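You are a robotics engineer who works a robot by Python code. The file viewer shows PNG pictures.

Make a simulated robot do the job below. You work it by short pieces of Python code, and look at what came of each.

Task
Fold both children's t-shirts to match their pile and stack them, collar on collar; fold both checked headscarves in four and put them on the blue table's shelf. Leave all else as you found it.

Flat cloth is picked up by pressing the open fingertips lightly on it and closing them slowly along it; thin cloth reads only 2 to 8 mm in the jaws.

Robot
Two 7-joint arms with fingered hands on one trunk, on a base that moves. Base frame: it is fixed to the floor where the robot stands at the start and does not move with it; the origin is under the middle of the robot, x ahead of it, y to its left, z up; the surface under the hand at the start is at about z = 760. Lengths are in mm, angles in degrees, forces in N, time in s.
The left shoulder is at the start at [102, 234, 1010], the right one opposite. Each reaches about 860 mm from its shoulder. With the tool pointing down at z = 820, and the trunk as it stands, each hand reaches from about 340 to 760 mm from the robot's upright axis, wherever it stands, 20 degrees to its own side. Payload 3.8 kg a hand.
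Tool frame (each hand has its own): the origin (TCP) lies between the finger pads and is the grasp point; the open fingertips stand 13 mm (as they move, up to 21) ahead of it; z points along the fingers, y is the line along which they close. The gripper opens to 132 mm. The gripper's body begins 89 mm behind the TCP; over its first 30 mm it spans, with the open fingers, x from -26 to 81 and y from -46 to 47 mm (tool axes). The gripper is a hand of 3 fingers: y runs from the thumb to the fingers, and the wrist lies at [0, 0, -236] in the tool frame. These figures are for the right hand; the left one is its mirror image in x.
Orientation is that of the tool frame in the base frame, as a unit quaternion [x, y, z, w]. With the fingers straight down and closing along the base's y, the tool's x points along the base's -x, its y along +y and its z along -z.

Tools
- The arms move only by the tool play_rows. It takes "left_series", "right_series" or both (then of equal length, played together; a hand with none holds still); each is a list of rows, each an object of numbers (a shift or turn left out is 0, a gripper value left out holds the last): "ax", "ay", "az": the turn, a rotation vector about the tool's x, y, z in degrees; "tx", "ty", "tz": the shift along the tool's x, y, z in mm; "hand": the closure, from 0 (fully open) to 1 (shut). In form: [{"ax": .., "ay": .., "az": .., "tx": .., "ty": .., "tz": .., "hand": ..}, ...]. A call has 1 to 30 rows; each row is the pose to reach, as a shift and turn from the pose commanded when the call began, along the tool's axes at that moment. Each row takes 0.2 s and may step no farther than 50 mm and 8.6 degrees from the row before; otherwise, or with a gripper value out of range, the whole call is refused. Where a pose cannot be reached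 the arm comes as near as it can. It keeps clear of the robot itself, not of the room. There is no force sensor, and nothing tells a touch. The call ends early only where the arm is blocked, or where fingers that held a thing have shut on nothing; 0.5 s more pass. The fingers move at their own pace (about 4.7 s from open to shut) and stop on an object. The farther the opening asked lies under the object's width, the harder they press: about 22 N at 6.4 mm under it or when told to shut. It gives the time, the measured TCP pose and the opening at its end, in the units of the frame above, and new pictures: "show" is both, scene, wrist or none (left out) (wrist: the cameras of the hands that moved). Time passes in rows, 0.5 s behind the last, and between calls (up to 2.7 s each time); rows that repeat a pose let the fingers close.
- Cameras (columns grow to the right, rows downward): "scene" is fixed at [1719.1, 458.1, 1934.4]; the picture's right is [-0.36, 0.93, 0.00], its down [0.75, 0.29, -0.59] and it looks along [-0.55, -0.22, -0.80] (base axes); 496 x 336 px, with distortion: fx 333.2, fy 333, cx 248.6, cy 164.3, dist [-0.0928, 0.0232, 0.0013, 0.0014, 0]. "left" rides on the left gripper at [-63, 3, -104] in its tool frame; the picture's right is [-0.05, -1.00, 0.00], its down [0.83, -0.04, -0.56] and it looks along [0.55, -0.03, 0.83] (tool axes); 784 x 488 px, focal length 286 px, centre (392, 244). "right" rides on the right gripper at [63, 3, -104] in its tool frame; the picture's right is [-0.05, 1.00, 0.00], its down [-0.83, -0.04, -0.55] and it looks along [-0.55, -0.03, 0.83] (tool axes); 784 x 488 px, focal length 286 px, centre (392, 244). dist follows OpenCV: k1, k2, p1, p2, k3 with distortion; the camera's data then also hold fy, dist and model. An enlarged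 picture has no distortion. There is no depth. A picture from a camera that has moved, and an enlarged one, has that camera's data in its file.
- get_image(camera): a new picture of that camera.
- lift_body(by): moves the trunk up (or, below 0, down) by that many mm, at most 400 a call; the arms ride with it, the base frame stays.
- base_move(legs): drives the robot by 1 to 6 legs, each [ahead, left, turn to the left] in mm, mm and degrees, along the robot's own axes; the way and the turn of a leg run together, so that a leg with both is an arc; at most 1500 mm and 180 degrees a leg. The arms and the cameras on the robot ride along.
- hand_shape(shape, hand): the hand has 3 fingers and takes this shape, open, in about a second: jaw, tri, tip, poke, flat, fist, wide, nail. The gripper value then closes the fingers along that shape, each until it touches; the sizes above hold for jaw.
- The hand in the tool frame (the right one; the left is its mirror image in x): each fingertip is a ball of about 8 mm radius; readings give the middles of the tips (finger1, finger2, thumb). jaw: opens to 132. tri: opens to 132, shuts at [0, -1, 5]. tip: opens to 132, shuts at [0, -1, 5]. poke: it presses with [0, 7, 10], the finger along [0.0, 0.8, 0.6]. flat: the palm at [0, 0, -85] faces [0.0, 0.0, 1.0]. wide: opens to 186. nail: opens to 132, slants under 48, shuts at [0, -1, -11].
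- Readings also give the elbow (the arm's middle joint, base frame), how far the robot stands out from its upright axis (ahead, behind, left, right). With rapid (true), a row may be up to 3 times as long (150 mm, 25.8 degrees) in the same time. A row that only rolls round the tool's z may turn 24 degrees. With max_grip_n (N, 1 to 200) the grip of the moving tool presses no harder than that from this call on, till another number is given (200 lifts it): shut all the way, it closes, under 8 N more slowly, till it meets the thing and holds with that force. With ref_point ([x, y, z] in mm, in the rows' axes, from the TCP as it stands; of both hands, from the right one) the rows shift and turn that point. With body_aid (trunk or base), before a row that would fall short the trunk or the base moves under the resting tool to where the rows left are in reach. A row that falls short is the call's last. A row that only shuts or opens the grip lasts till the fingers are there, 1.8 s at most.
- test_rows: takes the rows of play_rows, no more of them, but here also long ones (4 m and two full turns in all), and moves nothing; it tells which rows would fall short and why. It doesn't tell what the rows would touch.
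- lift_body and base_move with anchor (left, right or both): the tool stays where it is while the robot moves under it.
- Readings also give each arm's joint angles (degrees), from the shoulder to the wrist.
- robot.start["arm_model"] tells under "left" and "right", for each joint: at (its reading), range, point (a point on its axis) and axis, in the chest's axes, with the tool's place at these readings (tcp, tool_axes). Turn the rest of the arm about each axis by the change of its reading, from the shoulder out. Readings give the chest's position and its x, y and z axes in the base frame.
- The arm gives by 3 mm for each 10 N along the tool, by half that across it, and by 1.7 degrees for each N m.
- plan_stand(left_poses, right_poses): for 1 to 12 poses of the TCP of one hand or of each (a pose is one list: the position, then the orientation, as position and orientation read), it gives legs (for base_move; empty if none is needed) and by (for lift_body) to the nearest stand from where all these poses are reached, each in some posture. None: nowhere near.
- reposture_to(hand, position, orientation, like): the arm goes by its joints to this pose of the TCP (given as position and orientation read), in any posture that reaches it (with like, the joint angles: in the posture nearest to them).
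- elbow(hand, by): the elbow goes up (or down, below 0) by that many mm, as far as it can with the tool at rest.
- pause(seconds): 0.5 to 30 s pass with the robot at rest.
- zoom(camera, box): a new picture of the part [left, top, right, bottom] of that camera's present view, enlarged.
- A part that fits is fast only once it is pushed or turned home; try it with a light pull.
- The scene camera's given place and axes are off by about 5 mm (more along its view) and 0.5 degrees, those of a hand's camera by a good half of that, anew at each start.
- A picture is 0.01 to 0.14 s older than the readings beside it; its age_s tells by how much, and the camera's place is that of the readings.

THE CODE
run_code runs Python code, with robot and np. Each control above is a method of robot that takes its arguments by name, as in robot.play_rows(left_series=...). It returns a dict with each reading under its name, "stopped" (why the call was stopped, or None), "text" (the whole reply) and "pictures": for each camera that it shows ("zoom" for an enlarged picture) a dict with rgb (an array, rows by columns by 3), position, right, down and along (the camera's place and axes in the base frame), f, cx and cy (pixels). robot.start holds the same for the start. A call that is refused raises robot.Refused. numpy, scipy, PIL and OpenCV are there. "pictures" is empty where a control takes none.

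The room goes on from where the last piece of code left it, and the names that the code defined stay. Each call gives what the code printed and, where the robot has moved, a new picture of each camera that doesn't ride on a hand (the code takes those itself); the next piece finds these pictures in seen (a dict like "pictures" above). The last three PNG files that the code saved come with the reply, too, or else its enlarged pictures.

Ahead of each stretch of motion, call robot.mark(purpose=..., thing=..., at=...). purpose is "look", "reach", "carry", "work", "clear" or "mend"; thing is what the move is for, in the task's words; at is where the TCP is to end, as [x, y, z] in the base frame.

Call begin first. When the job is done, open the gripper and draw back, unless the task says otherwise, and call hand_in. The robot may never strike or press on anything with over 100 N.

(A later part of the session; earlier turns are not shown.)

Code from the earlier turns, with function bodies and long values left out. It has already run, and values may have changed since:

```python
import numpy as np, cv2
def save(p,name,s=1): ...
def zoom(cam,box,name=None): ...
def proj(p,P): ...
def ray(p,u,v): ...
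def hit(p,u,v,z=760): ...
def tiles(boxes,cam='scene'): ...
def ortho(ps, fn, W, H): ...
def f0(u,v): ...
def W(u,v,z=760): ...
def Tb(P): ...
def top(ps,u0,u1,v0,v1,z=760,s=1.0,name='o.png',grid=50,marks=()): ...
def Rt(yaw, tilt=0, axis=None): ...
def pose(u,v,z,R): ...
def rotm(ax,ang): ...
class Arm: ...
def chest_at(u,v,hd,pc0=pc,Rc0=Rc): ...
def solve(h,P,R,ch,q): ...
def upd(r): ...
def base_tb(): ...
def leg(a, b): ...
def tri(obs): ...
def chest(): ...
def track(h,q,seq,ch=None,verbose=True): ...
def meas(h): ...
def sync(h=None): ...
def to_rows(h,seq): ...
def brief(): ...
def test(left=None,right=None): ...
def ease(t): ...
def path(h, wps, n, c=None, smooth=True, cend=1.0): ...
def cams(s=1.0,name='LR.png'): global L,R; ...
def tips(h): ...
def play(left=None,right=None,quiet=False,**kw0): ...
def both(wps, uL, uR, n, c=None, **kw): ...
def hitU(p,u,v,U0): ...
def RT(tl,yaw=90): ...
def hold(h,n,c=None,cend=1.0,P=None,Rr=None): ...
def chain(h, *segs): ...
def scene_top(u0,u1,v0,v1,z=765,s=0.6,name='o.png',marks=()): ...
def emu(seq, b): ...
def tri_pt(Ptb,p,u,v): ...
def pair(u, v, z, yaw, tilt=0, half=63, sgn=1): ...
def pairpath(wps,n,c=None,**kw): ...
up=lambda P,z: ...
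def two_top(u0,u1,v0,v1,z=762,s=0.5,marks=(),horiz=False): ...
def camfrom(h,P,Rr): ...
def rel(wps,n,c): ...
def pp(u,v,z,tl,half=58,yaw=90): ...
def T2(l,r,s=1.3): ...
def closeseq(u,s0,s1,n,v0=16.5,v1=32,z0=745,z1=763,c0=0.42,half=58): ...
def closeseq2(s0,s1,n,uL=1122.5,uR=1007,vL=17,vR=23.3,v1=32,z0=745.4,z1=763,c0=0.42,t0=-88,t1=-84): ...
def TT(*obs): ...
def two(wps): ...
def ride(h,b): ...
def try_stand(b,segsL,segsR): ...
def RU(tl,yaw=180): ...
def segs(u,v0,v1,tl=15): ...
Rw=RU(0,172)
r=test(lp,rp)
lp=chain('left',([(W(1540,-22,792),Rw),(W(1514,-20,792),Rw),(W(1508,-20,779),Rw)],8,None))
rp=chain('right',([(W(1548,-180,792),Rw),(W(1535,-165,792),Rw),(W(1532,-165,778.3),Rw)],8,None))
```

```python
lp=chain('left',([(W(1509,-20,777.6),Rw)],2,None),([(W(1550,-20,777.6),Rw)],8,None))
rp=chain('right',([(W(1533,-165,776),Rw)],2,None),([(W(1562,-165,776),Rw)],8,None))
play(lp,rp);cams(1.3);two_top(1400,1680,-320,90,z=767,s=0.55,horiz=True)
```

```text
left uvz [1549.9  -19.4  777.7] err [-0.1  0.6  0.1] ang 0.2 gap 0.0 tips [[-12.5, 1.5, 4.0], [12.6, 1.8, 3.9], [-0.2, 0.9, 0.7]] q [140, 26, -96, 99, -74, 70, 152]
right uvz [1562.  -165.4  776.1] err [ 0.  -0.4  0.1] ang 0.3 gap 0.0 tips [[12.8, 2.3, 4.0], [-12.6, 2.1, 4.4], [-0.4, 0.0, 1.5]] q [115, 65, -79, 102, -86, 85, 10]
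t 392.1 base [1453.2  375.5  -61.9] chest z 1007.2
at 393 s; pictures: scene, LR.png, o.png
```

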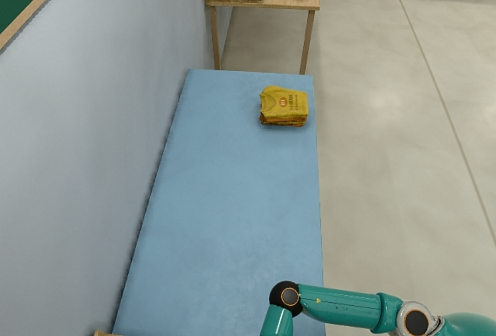

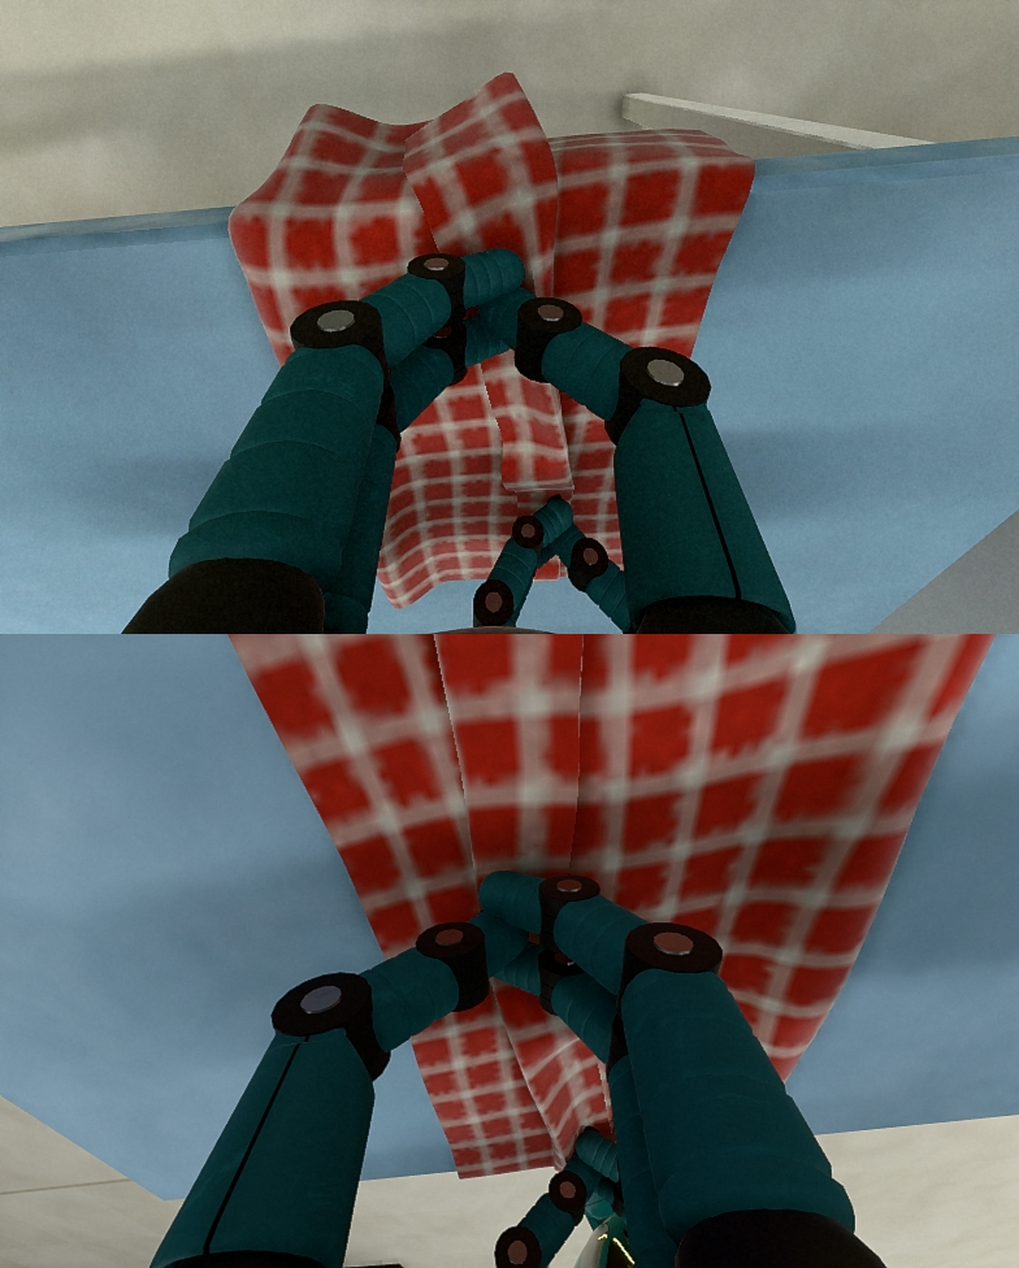

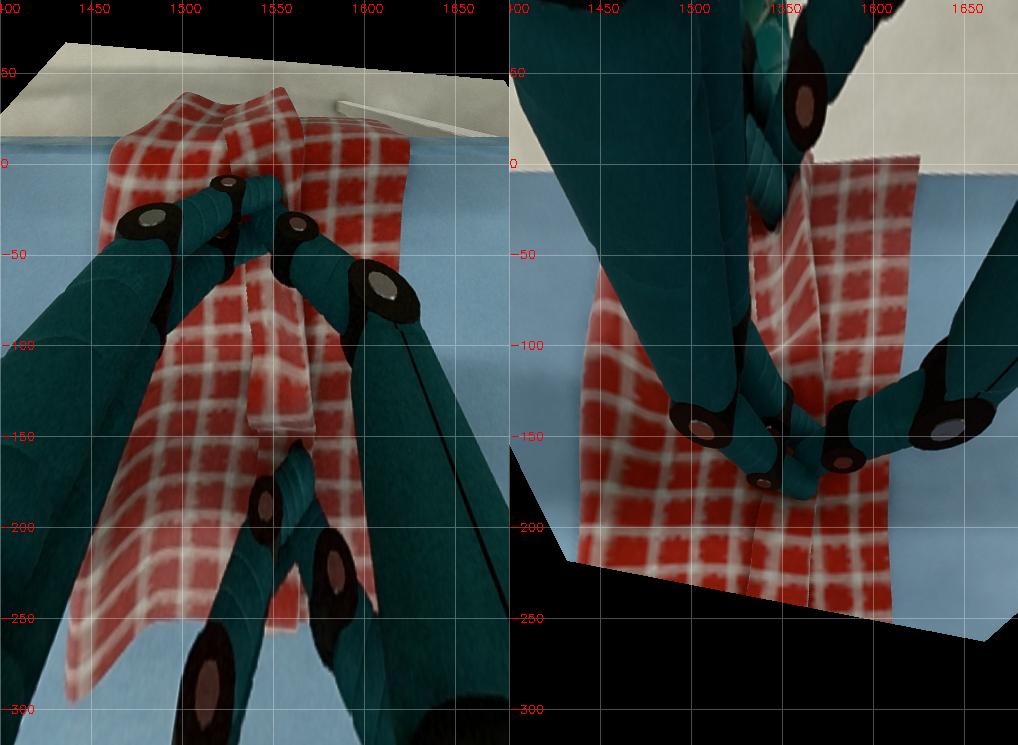

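```python
robot.mark(purpose='mend',thing='red checked headscarf (lift by the fold to let the flap fall open)',at=W(1472,-22,774).tolist())
Rw=RU(0,173)
lp=chain('left',([(W(1546,-20,800),Rw),(W(1510,-21,815),Rw),(W(1472,-22,806),Rw)],11,0.64))
rp=chain('right',([(W(1556,-167,800),Rw),(W(1505,-180,815),Rw),(W(1450,-192,806),Rw)],11,0.64))
play(lp,rp);cams(1.3);two_top(1400,1680,-320,90,z=773,s=0.55,horiz=True,marks=[t[:2] for t in tips('left')+tips('right')])
```

```text
left uvz [1472.3  -21.7  805.2] err [ 0.3  0.3 -0.8] ang 0.3 gap 47.1 tips [[-12.2, 32.2, 4.7], [12.2, 32.1, 4.9], [0.3, -33.4, 3.5]] q [144, 15, -92, 89, -70, 74, 155]
right uvz [1449.9 -192.   806. ] err [-0.1 -0.   0. ] ang 0.4 gap 47.1 tips [[12.6, 31.8, 6.2], [-12.0, 32.3, 5.1], [-0.2, -32.6, 4.1]] q [113, 85, -76, 111, -81, 86, -3]
t 396.4 base [1453.2  375.5  -61.9] chest z 1006.5
at 396 s; pictures: scene, LR.png, o.png
```

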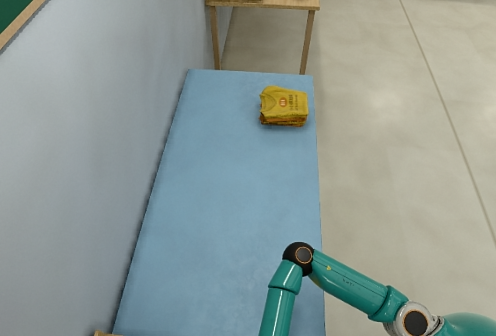

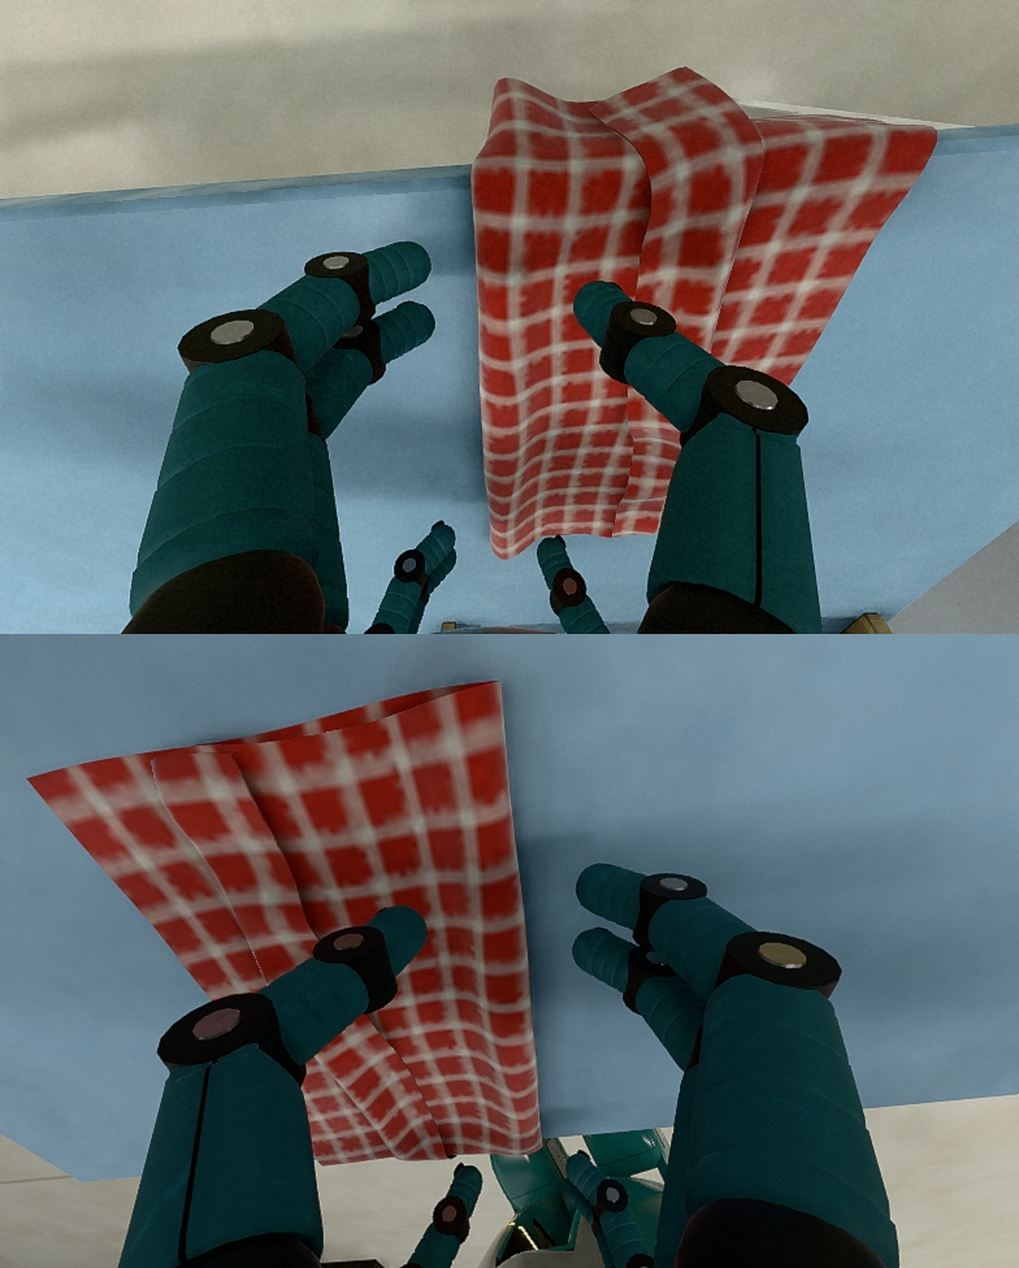

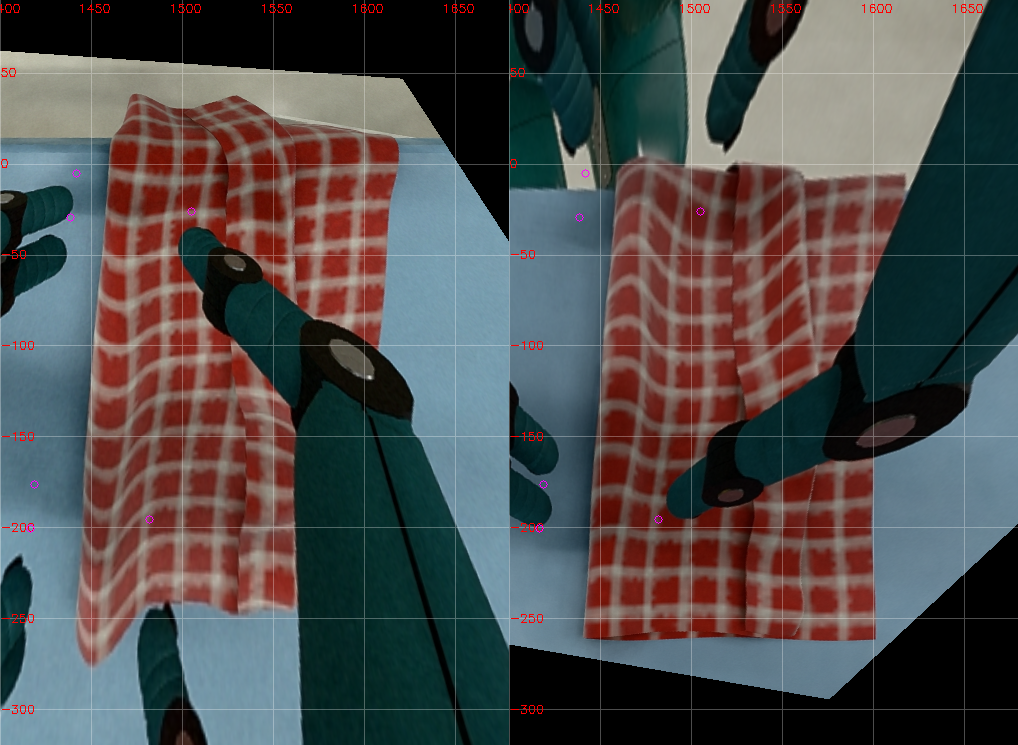

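```python
Rw=RU(0,174)
lp=chain('left',([(W(1466,-24,774.2),Rw)],6,None),([(W(1466,-24,774.4),Rw)],13,1.0,dict(cend=0.88)))
rp=chain('right',([(W(1448,-192,773.6),Rw)],6,None),([(W(1448,-192,773.8),Rw)],13,1.0,dict(cend=0.88)))
play(lp,rp);cams(1.3)
```

```text
left uvz [1466.1  -23.7  774.1] err [ 0.1  0.3 -0.3] ang 0.3 gap 6.1 tips [[-11.9, 6.9, 2.6], [11.8, 7.8, 3.2], [-0.6, -4.3, -0.3]] q [142, 12, -94, 88, -72, 71, 157]
right uvz [1448.1 -192.1  773.7] err [ 0.1 -0.1 -0.1] ang 0.3 gap 7.2 tips [[11.9, 6.9, 2.7], [-12.1, 7.6, 3.9], [0.0, -4.4, 1.3]] q [112, 84, -80, 111, -84, 81, -4]
t 401.9 base [1453.2  375.5  -61.9] chest z 1006.6
at 402 s; pictures: scene, LR.png
```

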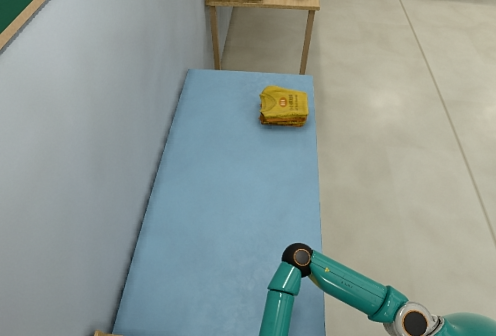

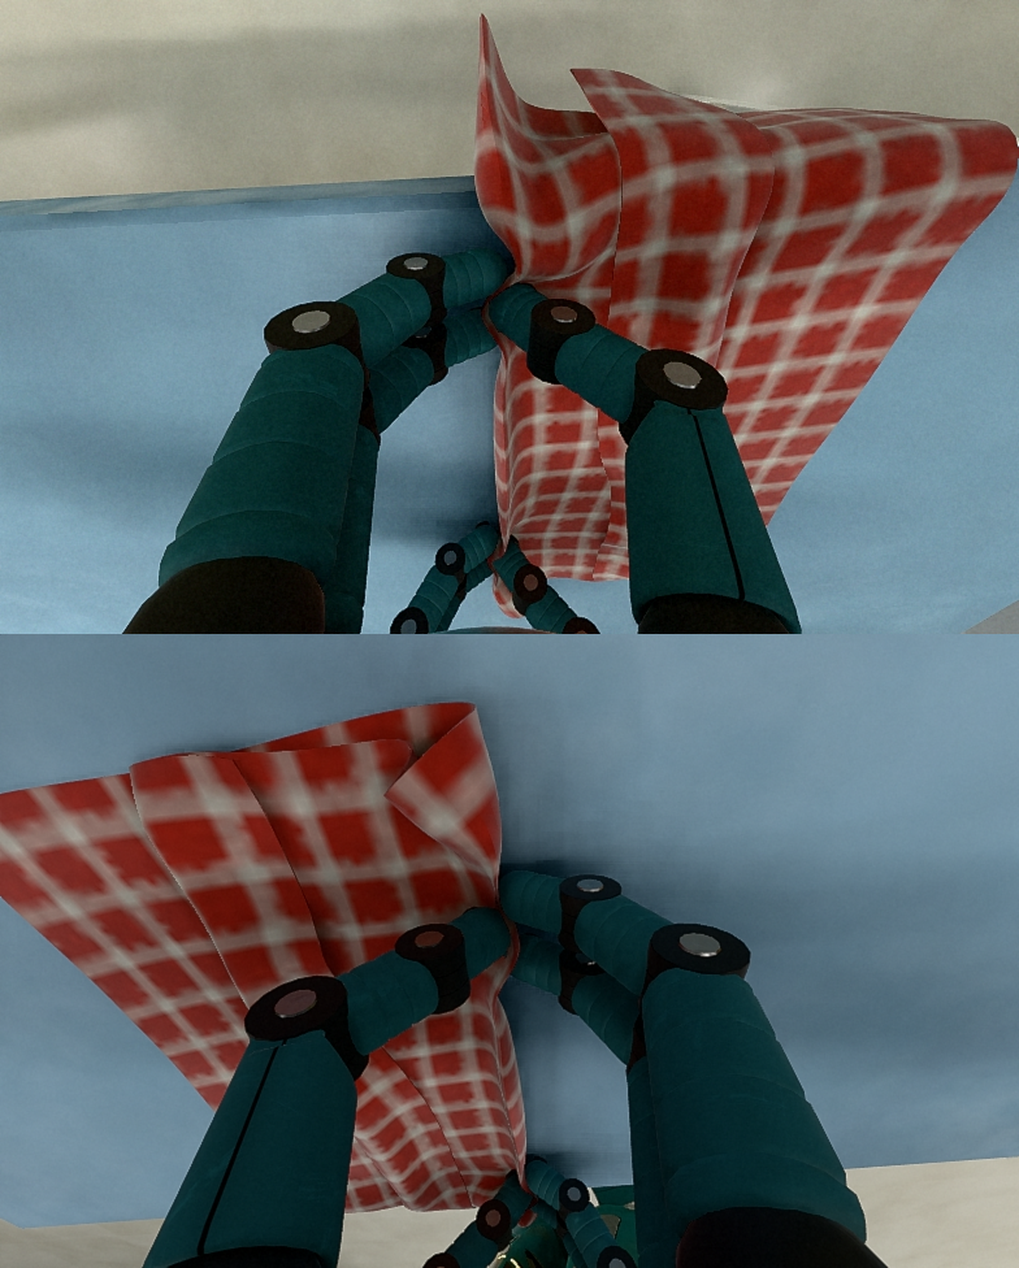

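```python
Rw=RU(0,180)
lp=path('left',[(W(1490,-34,850),RU(0,177)),(W(1590,-52,965),Rw)],14)
rp=path('right',[(W(1480,-202.5,850),RU(0,177)),(W(1590,-221,965),Rw)],14)
r=test(lp,rp)
if 'every row' in r['text']:
    play(lp,rp);cams(1.3)
```

```text
every row is in reach
left fingertips at the last pose, as now bent (base frame): [[1745.0, 662.0, 962.0], [1751.0, 639.0, 962.0], [1759.0, 654.0, 965.0]]
right fingertips at the last pose, as now bent (base frame): [[1801.0, 478.0, 962.0], [1793.0, 501.0, 961.0], [1809.0, 493.0, 964.0]]
left uvz [1589.8  -52.3  964.7] err [-0.2 -0.3 -0.3] ang 0.1 gap 6.1 tips [[-11.9, 6.9, 2.6], [11.8, 7.8, 3.2], [-0.6, -4.3, -0.3]] q [151, 34, -85, 84, -60, 91, 145]
right uvz [1590.3 -220.9  965. ] err [0.3 0.1 0. ] ang 0.1 gap 4.9 tips [[11.9, 6.9, 2.7], [-11.6, 7.2, 3.8], [-0.1, -3.9, 1.7]] q [134, 58, -74, 75, -76, 105, -13]
t 405.2 base [1453.2  375.5  -61.9] chest z 1007.0
at 406 s; pictures: scene, LR.png
```

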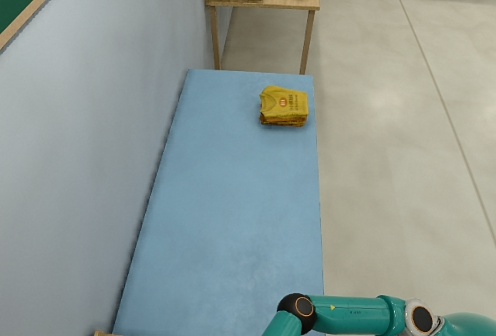

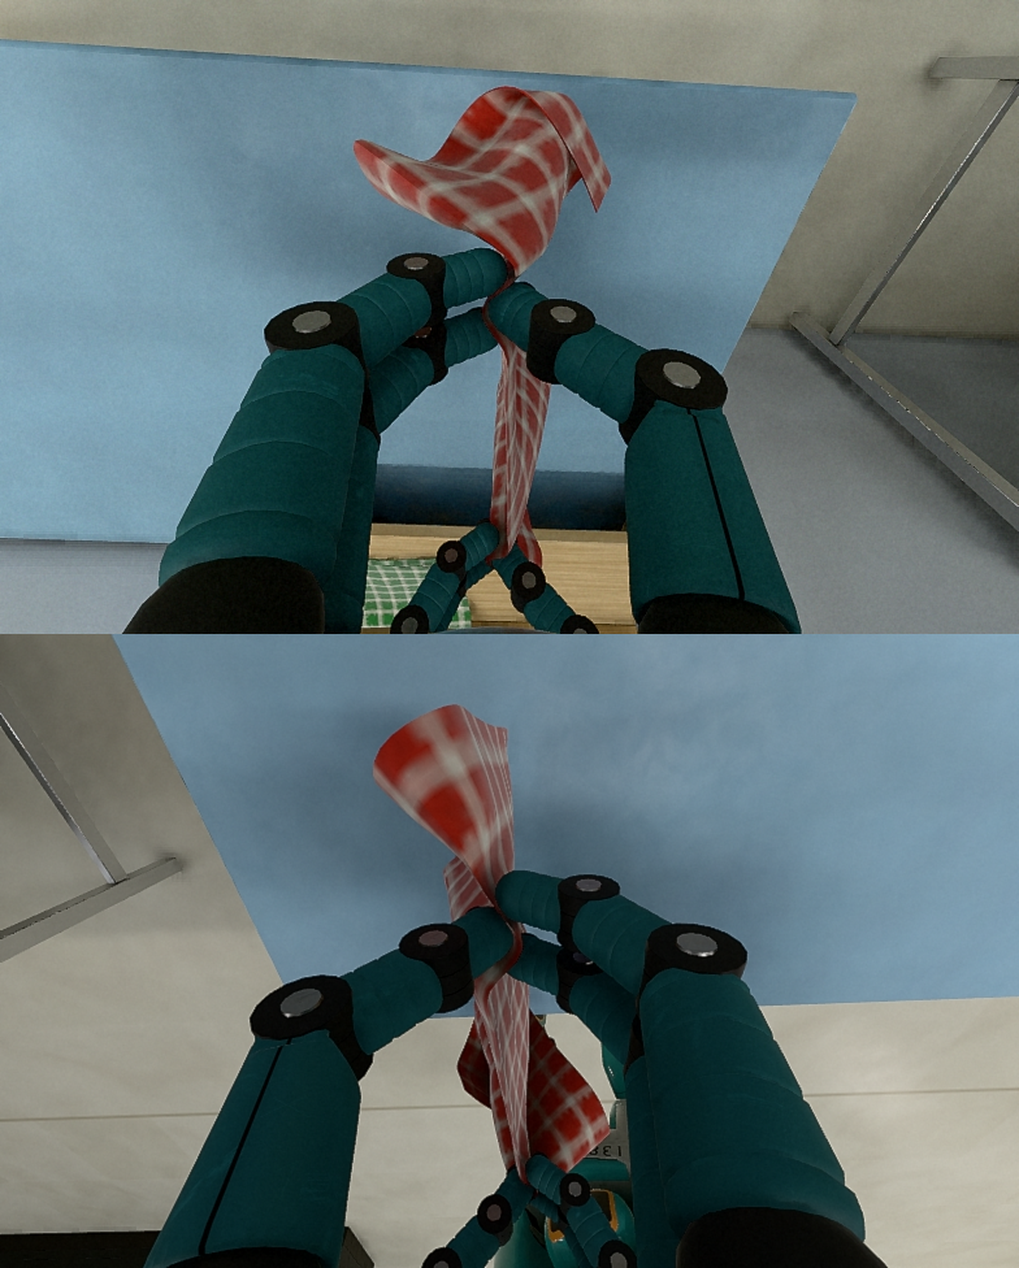

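```python
za=zoom('left',[255,50,495,230],'za.png');zb=zoom('right',[270,40,450,300],'zb.png');zc=zoom('left',[330,240,470,450],'zc.png')
```

```text
at 407 s; pictures: za.png, zb.png, zc.png
```

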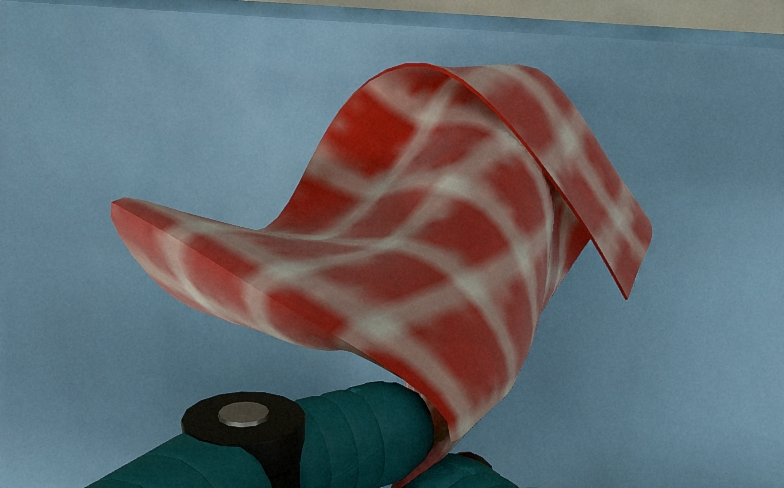

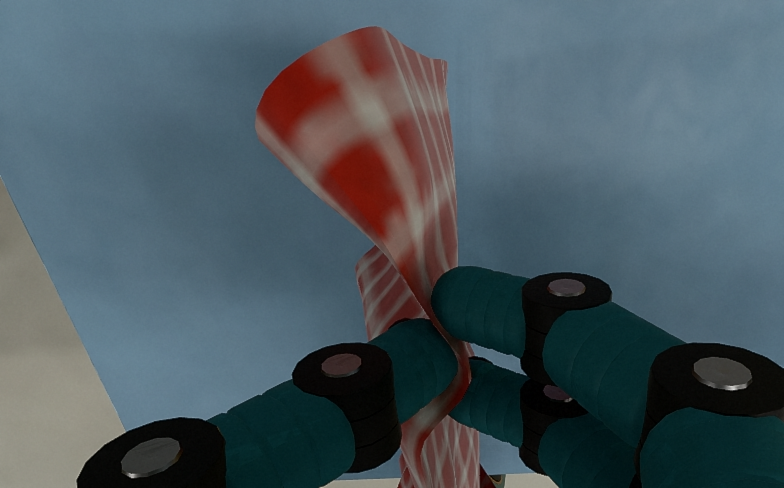

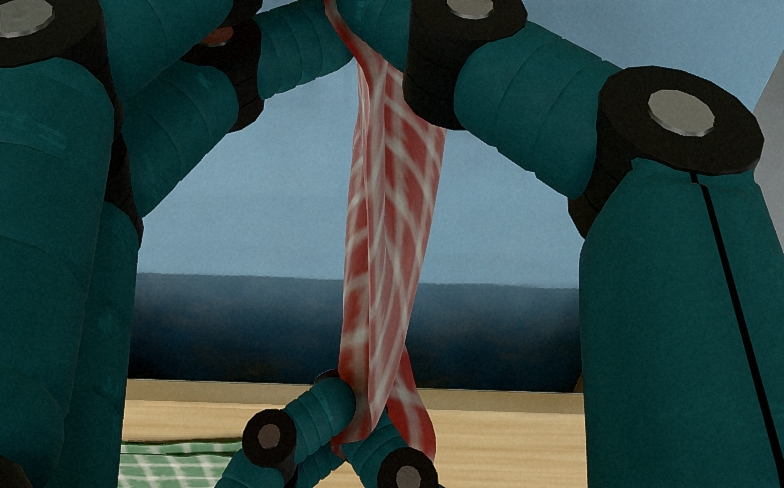

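```python
def proj(p,X):
    d=X-p['position'];z=d@p['along'];return np.array([p['cx']+p['f']*(d@p['right'])/z,p['cy']+p['f']*(d@p['down'])/z])
zd=zoom('right',[330,250,490,430],'zd.png')
im=zd['rgb'].copy();im=np.clip((im/255.)**0.6*255,0,255).astype(np.uint8)
cols=[(255,255,0),(0,255,0),(0,255,255),(255,0,255)]
for c,uv in zip(cols,[(628,298),(652,235),(420,63),(112,205)]):
    print(uv,[Tb(hit(za,*uv,z)).round() for z in (780,820,860,900,940)])
    for z in range(780,961,20):
        q=proj(zd,hit(za,*uv,z));cv2.circle(im,(int(q[0]),int(q[1])),3,c,-1)
        if z%40==20: cv2.putText(im,str(z),(int(q[0])+4,int(q[1])),0,0.35,c,1)
save(im,'zd.png')
for uv in [(445,62),(357,270),(256,120)]:
    print('R',uv,[Tb(hit(zb,*uv,z)).round() for z in (780,800,820,860,900,940)])
```

```text
(628, 298) [array([1662.,  -77.,  780.]), array([1652.,  -65.,  820.]), array([1641.,  -53.,  860.]), array([1631.,  -41.,  900.]), array([1620.,  -29.,  940.])]
(652, 235) [array([1666.,  -54.,  780.]), array([1655.,  -45.,  820.]), array([1644.,  -36.,  860.]), array([1633.,  -27.,  900.]), array([1622.,  -18.,  940.])]
(420, 63) [array([1581.,   -5.,  780.]), array([1582.,   -3.,  820.]), array([1583.,   -1.,  860.]), array([1583.,    1.,  900.]), array([1584.,    3.,  940.])]
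(112, 205) [array([1475.,  -54.,  780.]), array([1490.,  -45.,  820.]), array([1506.,  -36.,  860.]), array([1521.,  -27.,  900.]), array([1537.,  -18.,  940.])]
R (445, 62) [array([1590., -270.,  780.]), array([1590., -271.,  800.]), array([1590., -272.,  820.]), array([1589., -274.,  860.]), array([1589., -276.,  900.]), array([1588., -278.,  940.])]
R (357, 270) [array([1646., -172.,  780.]), array([1641., -180.,  800.]), array([1637., -188.,  820.]), array([1629., -203.,  860.]), array([1621., -219.,  900.]), array([1613., -234.,  940.])]
R (256, 120) [array([1683., -251.,  780.]), array([1677., -253.,  800.]), array([1670., -255.,  820.]), array([1656., -260.,  860.]), array([1643., -265.,  900.]), array([1629., -269.,  940.])]
at 407 s; pictures: zd.png
```

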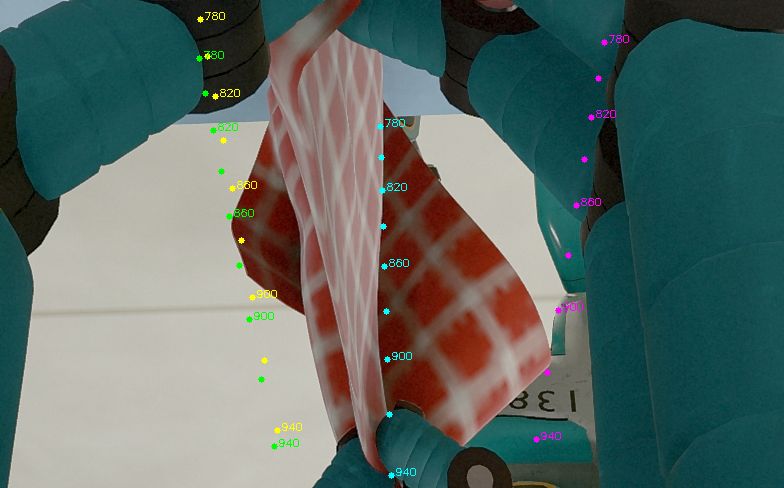

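```python
robot.mark(purpose='mend',thing='red checked headscarf (lay the halved strip again)',at=W(1420,-55,790).tolist())
def fb(u,v,z,tl=0,yaw=178,sp=169): return (W(u,v,z),RU(tl,yaw)),(W(u,v-sp,z),RU(tl,yaw))
w1=[fb(1640,-25,935,0,179)]
w2=[fb(1600,-30,905,-4),fb(1540,-40,872,-10),fb(1490,-48,850,-14)]
lp=chain('left',([w[0] for w in w1],5,None),([w[0] for w in w2],11,None))
rp=chain('right',([w[1] for w in w1],5,None),([w[1] for w in w2],11,None))
r=test(lp,rp)
if 'every row' in r['text']:
    play(lp,rp);cams(1.3);two_top(1420,1700,-320,90,z=765,s=0.55,horiz=True)
```

```text
every row is in reach
left fingertips at the last pose, as now bent (base frame): [[1649.0, 638.0, 845.0], [1654.0, 615.0, 845.0], [1662.0, 629.0, 850.0]]
right fingertips at the last pose, as now bent (base frame): [[1704.0, 453.0, 846.0], [1698.0, 476.0, 845.0], [1711.0, 467.0, 850.0]]
left uvz [1489.5  -48.7  848.9] err [-0.5 -0.7 -1.1] ang 0.3 gap 6.1 tips [[-11.9, 6.9, 2.6], [11.8, 7.8, 3.2], [-0.6, -4.3, -0.3]] q [150, 8, -92, 75, -66, 89, 154]
right uvz [1489.8 -217.   849.3] err [-0.2  0.  -0.7] ang 0.2 gap 4.9 tips [[11.8, 7.4, 4.1], [-12.3, 7.8, 4.1], [-0.1, -3.9, 1.7]] q [113, 86, -70, 106, -76, 78, -14]
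t 410.3 base [1453.2  375.5  -61.9] chest z 1005.9
Traceback (most recent call last):
  File "code145", line 9, in <module>
    play(lp,rp);cams(1.3);two_top(1420,1700,-320,90,z=765,s=0.55,horiz=True)
                          ~~~~~~~^^^^^^^^^^^^^^^^^^^^^^^^^^^^^^^^^^^^^^^^^^^
  File "code75", line 9, in two_top
    top([L],u0,u1,v0,v1,z=z,s=s,name='a.png',marks=marks);top([R],u0,u1,v0,v1,z=z,s=s,name='b.png',marks=marks)
    ~~~^^^^^^^^^^^^^^^^^^^^^^^^^^^^^^^^^^^^^^^^^^^^^^^^^^
  File "code5", line 13, in top
    im=ortho(ps,lambda a,b:W(u0+a*s,v1-b*s,z),w,h)
  File "code4", line 34, in ortho
    k=sc>best;out[k]=im[k];best[k]=sc[k]
      ^^^^^^^
ValueError: operands could not be broadcast together with shapes (2,745) (745,509)
at 410 s; pictures: scene, LR.png
```

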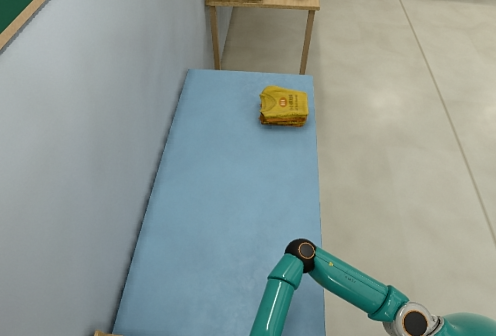

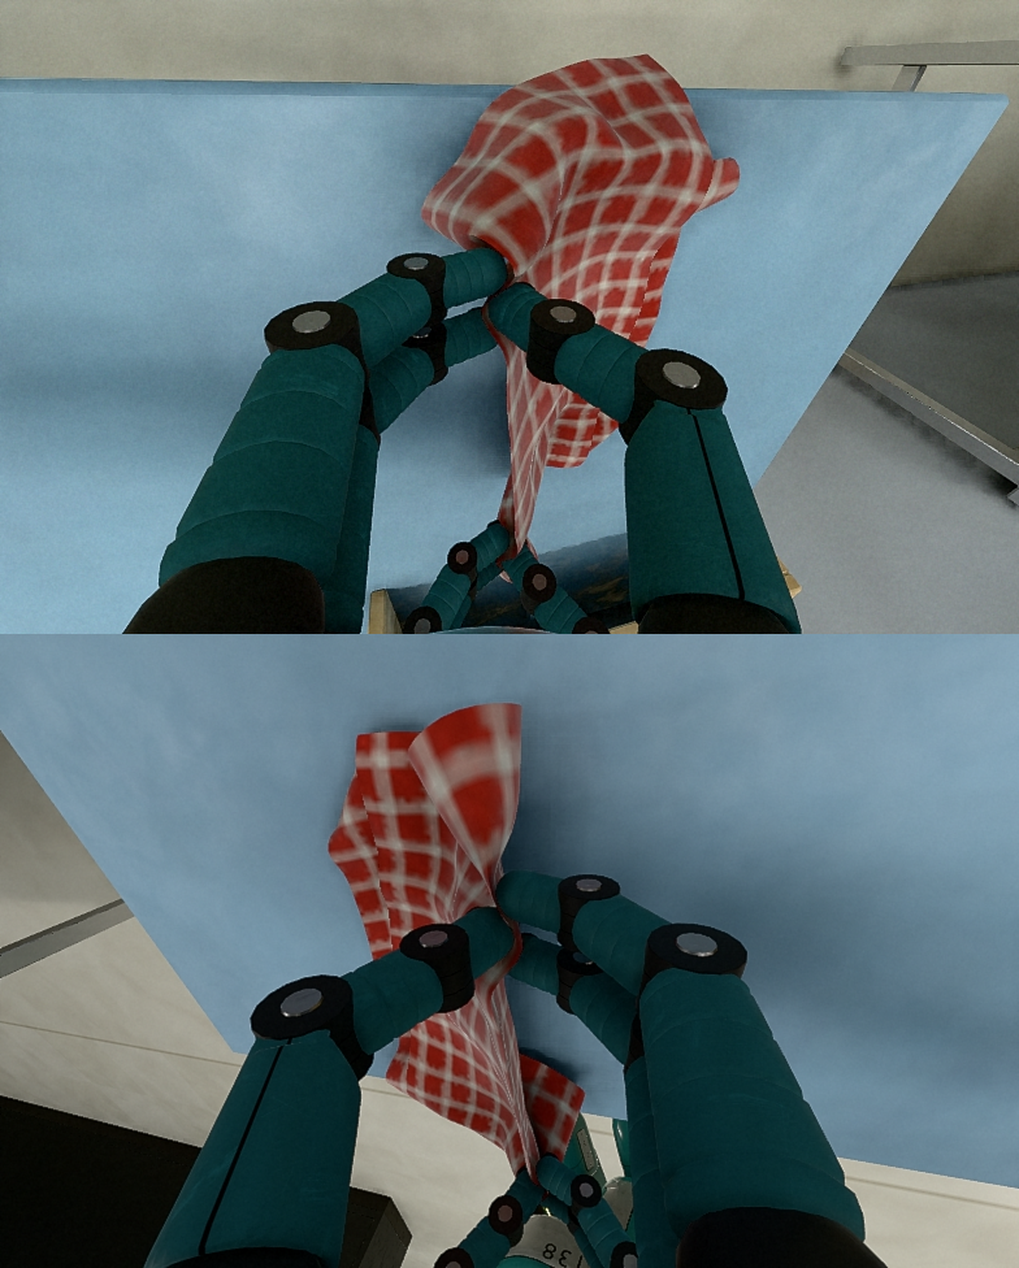

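```python
import linecache
src=''.join(linecache.getlines('code4')); i=src.find('def proj')
exec(src[i:src.find('def ray',i)])
za=zoom('left',[310,25,590,290],'za.png');zb=zoom('right',[240,40,460,420],'zb.png')
two_top(1420,1700,-320,90,z=765,s=0.55,horiz=True)
print(T2((648,55),(387,1080)),T2((422,212),(585,1088)))
```

```text
(array([1621.5,   14.2,  746.8]), [33.3, 33.3]) (array([1465.4,  -42.4,  773.5]), [0.0, 0.0])
at 410 s; pictures: za.png, zb.png, o.png
```

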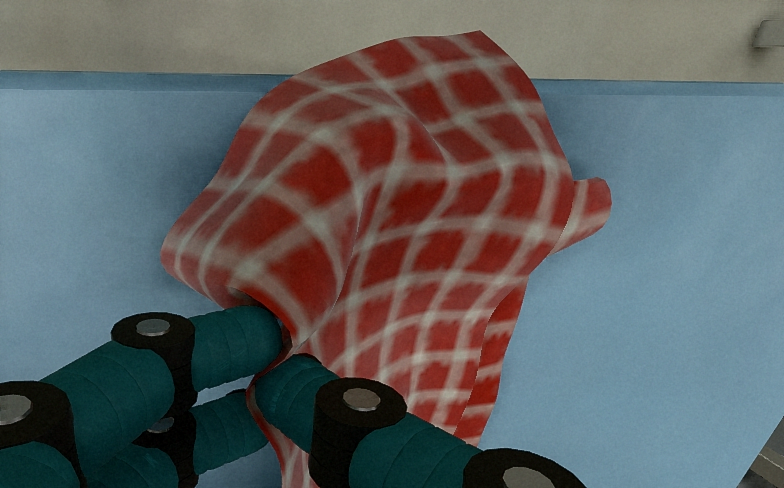

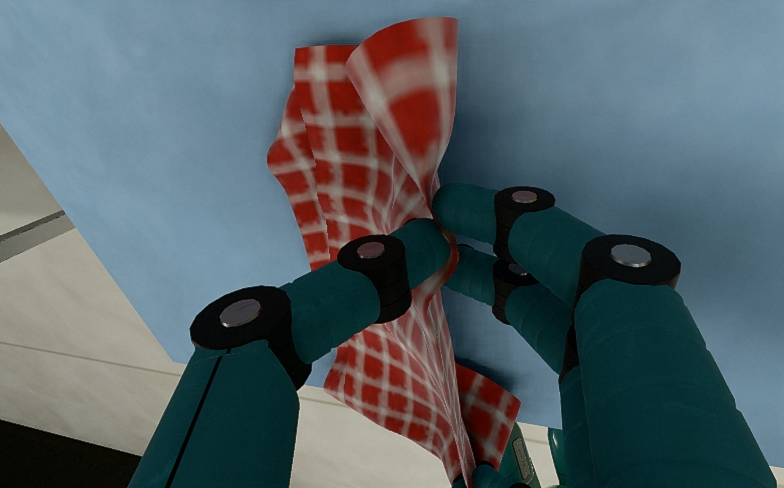

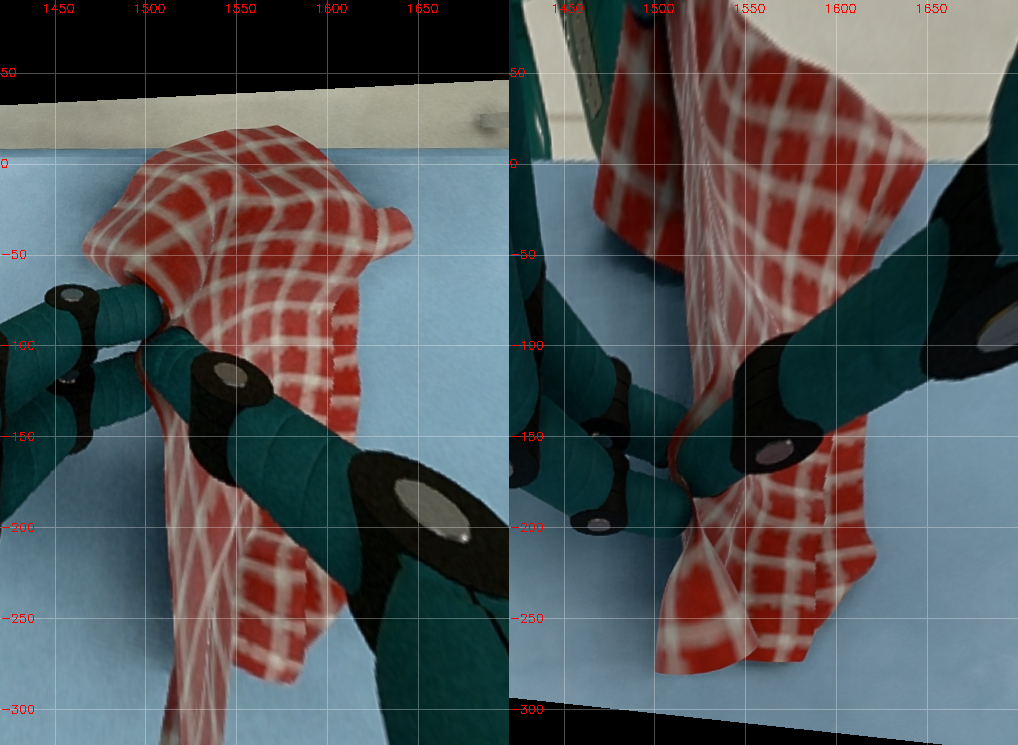

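```python
w2=[fb(1480,-95,835,-14),fb(1458,-135,808,-14),fb(1425,-125,790,-14)]
lp=path('left',[w[0] for w in w2],13);rp=path('right',[w[1] for w in w2],13)
r=test(lp,rp)
if 'every row' in r['text']:
    play(lp,rp);cams(1.3);two_top(1380,1660,-400,30,z=765,s=0.55,horiz=True)
```

```text
every row is in reach
left fingertips at the last pose, as now bent (base frame): [[1609.0, 546.0, 785.0], [1614.0, 522.0, 784.0], [1622.0, 537.0, 790.0]]
right fingertips at the last pose, as now bent (base frame): [[1664.0, 361.0, 785.0], [1657.0, 384.0, 785.0], [1671.0, 375.0, 790.0]]
left uvz [1425.7 -123.6  789.7] err [ 0.7  1.4 -0.3] ang 0.3 gap 6.1 tips [[-11.9, 6.9, 2.6], [11.8, 7.8, 3.2], [-0.6, -4.3, -0.3]] q [142, -25, -97, 16, -70, 95, 128]
right uvz [1424.3 -293.   789.8] err [-0.7  1.  -0.2] ang 0.2 gap 4.9 tips [[11.8, 7.4, 4.1], [-12.3, 7.8, 4.1], [-0.1, -3.9, 1.7]] q [104, 88, -73, 91, -74, 73, -34]
t 413.3 base [1453.2  375.5  -61.9] chest z 1006.6
at 413 s; pictures: scene, LR.png, o.png
```

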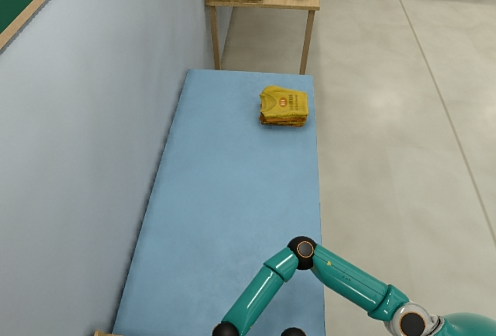

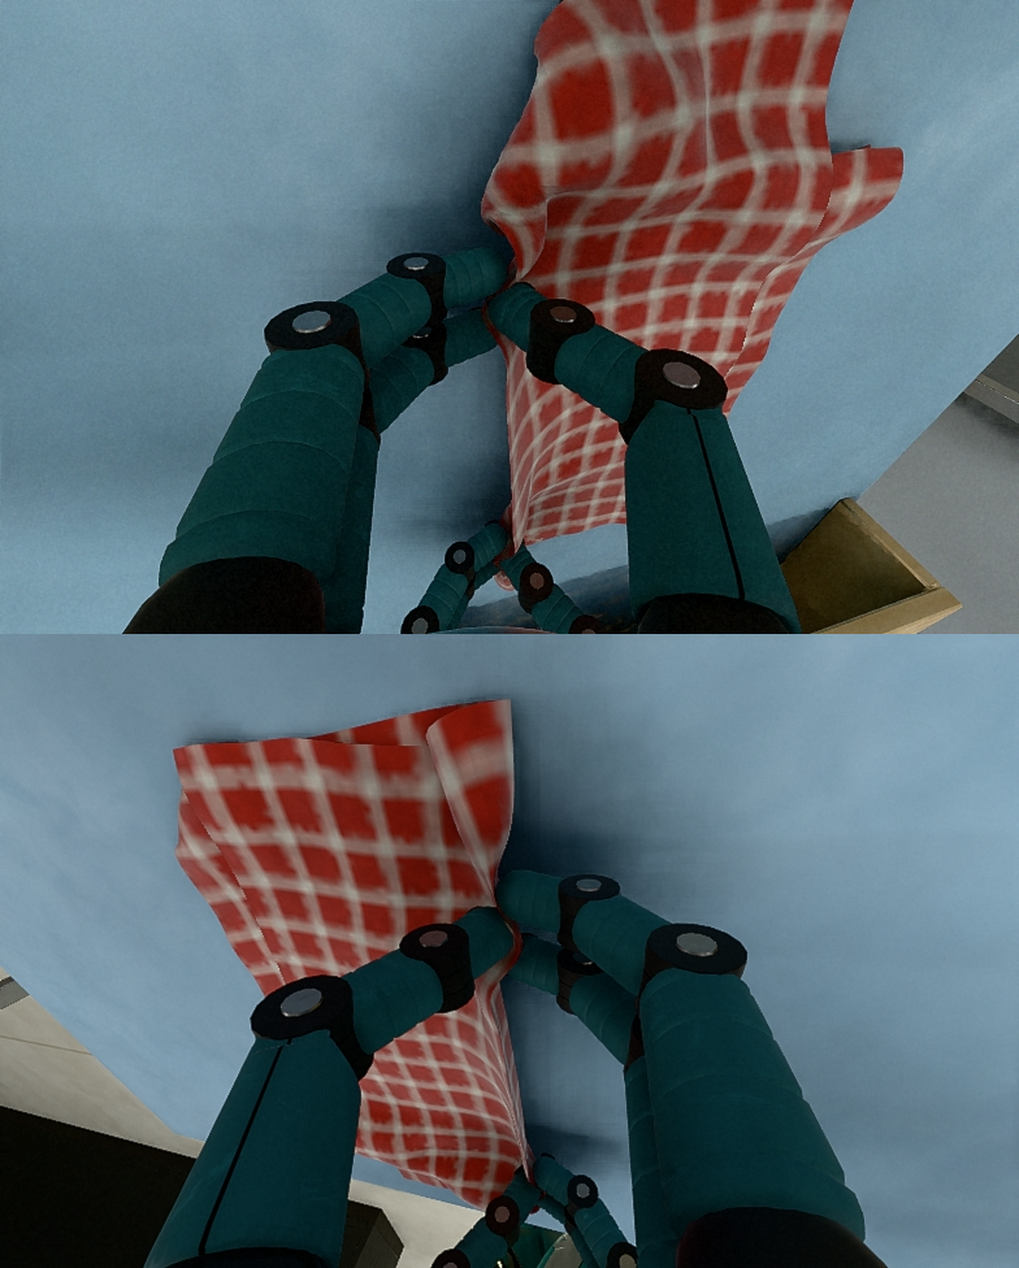

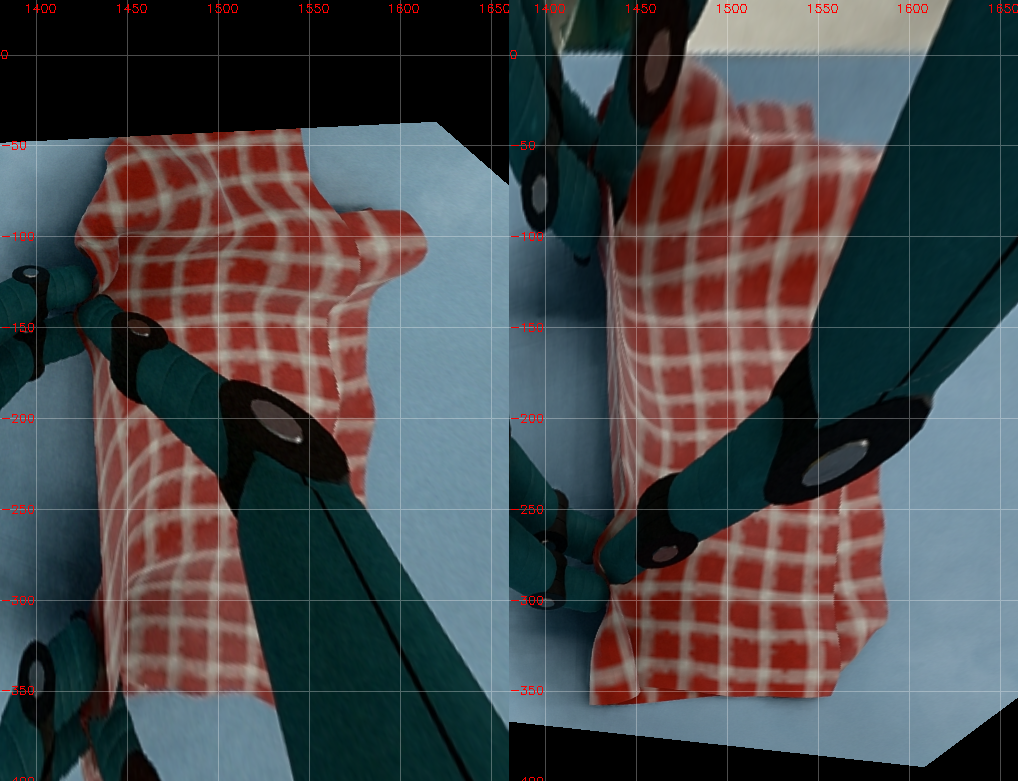

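```python
a0=fb(1420,-122,785,-8);a1=fb(1413,-122,787,-5)
Rw=RU(0,178)
lp=chain('left',([a0[0]],2,None),([a1[0]],6,0.76,dict(smooth=False)),([(W(1412,-118,820),Rw),(W(1440,-58,822),Rw)],10,0.64))
rp=chain('right',([a0[1]],2,None),([a1[1]],6,0.76,dict(smooth=False)),([(W(1412,-295,820),Rw),(W(1425,-325,822),Rw)],10,0.64))
r=test(lp,rp)
if 'every row' in r['text']:
    play(lp,rp);cams(1.3);two_top(1380,1660,-400,30,z=768,s=0.55,horiz=True)
```

```text
every row is in reach
left fingertips at the last pose, as now bent (base frame): [[1603.0, 614.0, 818.0], [1608.0, 590.0, 818.0], [1617.0, 605.0, 821.0]]
right fingertips at the last pose, as now bent (base frame): [[1672.0, 331.0, 818.0], [1665.0, 354.0, 818.0], [1680.0, 345.0, 821.0]]
left uvz [1440.1  -57.7  821.6] err [ 0.1  0.3 -0.4] ang 0.2 gap 45.2 tips [[-12.9, 31.4, 6.2], [12.1, 31.8, 6.3], [-0.6, -33.3, 5.7]] q [145, 7, -90, 74, -67, 78, 154]
right uvz [1425.  -325.1  821.7] err [-0.  -0.1 -0.3] ang 0.3 gap 46.4 tips [[11.7, 30.9, 4.9], [-12.4, 31.3, 5.3], [-0.9, -33.4, 3.6]] q [113, 77, -74, 78, -83, 91, -34]
t 417.5 base [1453.2  375.5  -61.9] chest z 1006.5
at 418 s; pictures: scene, LR.png, o.png
```

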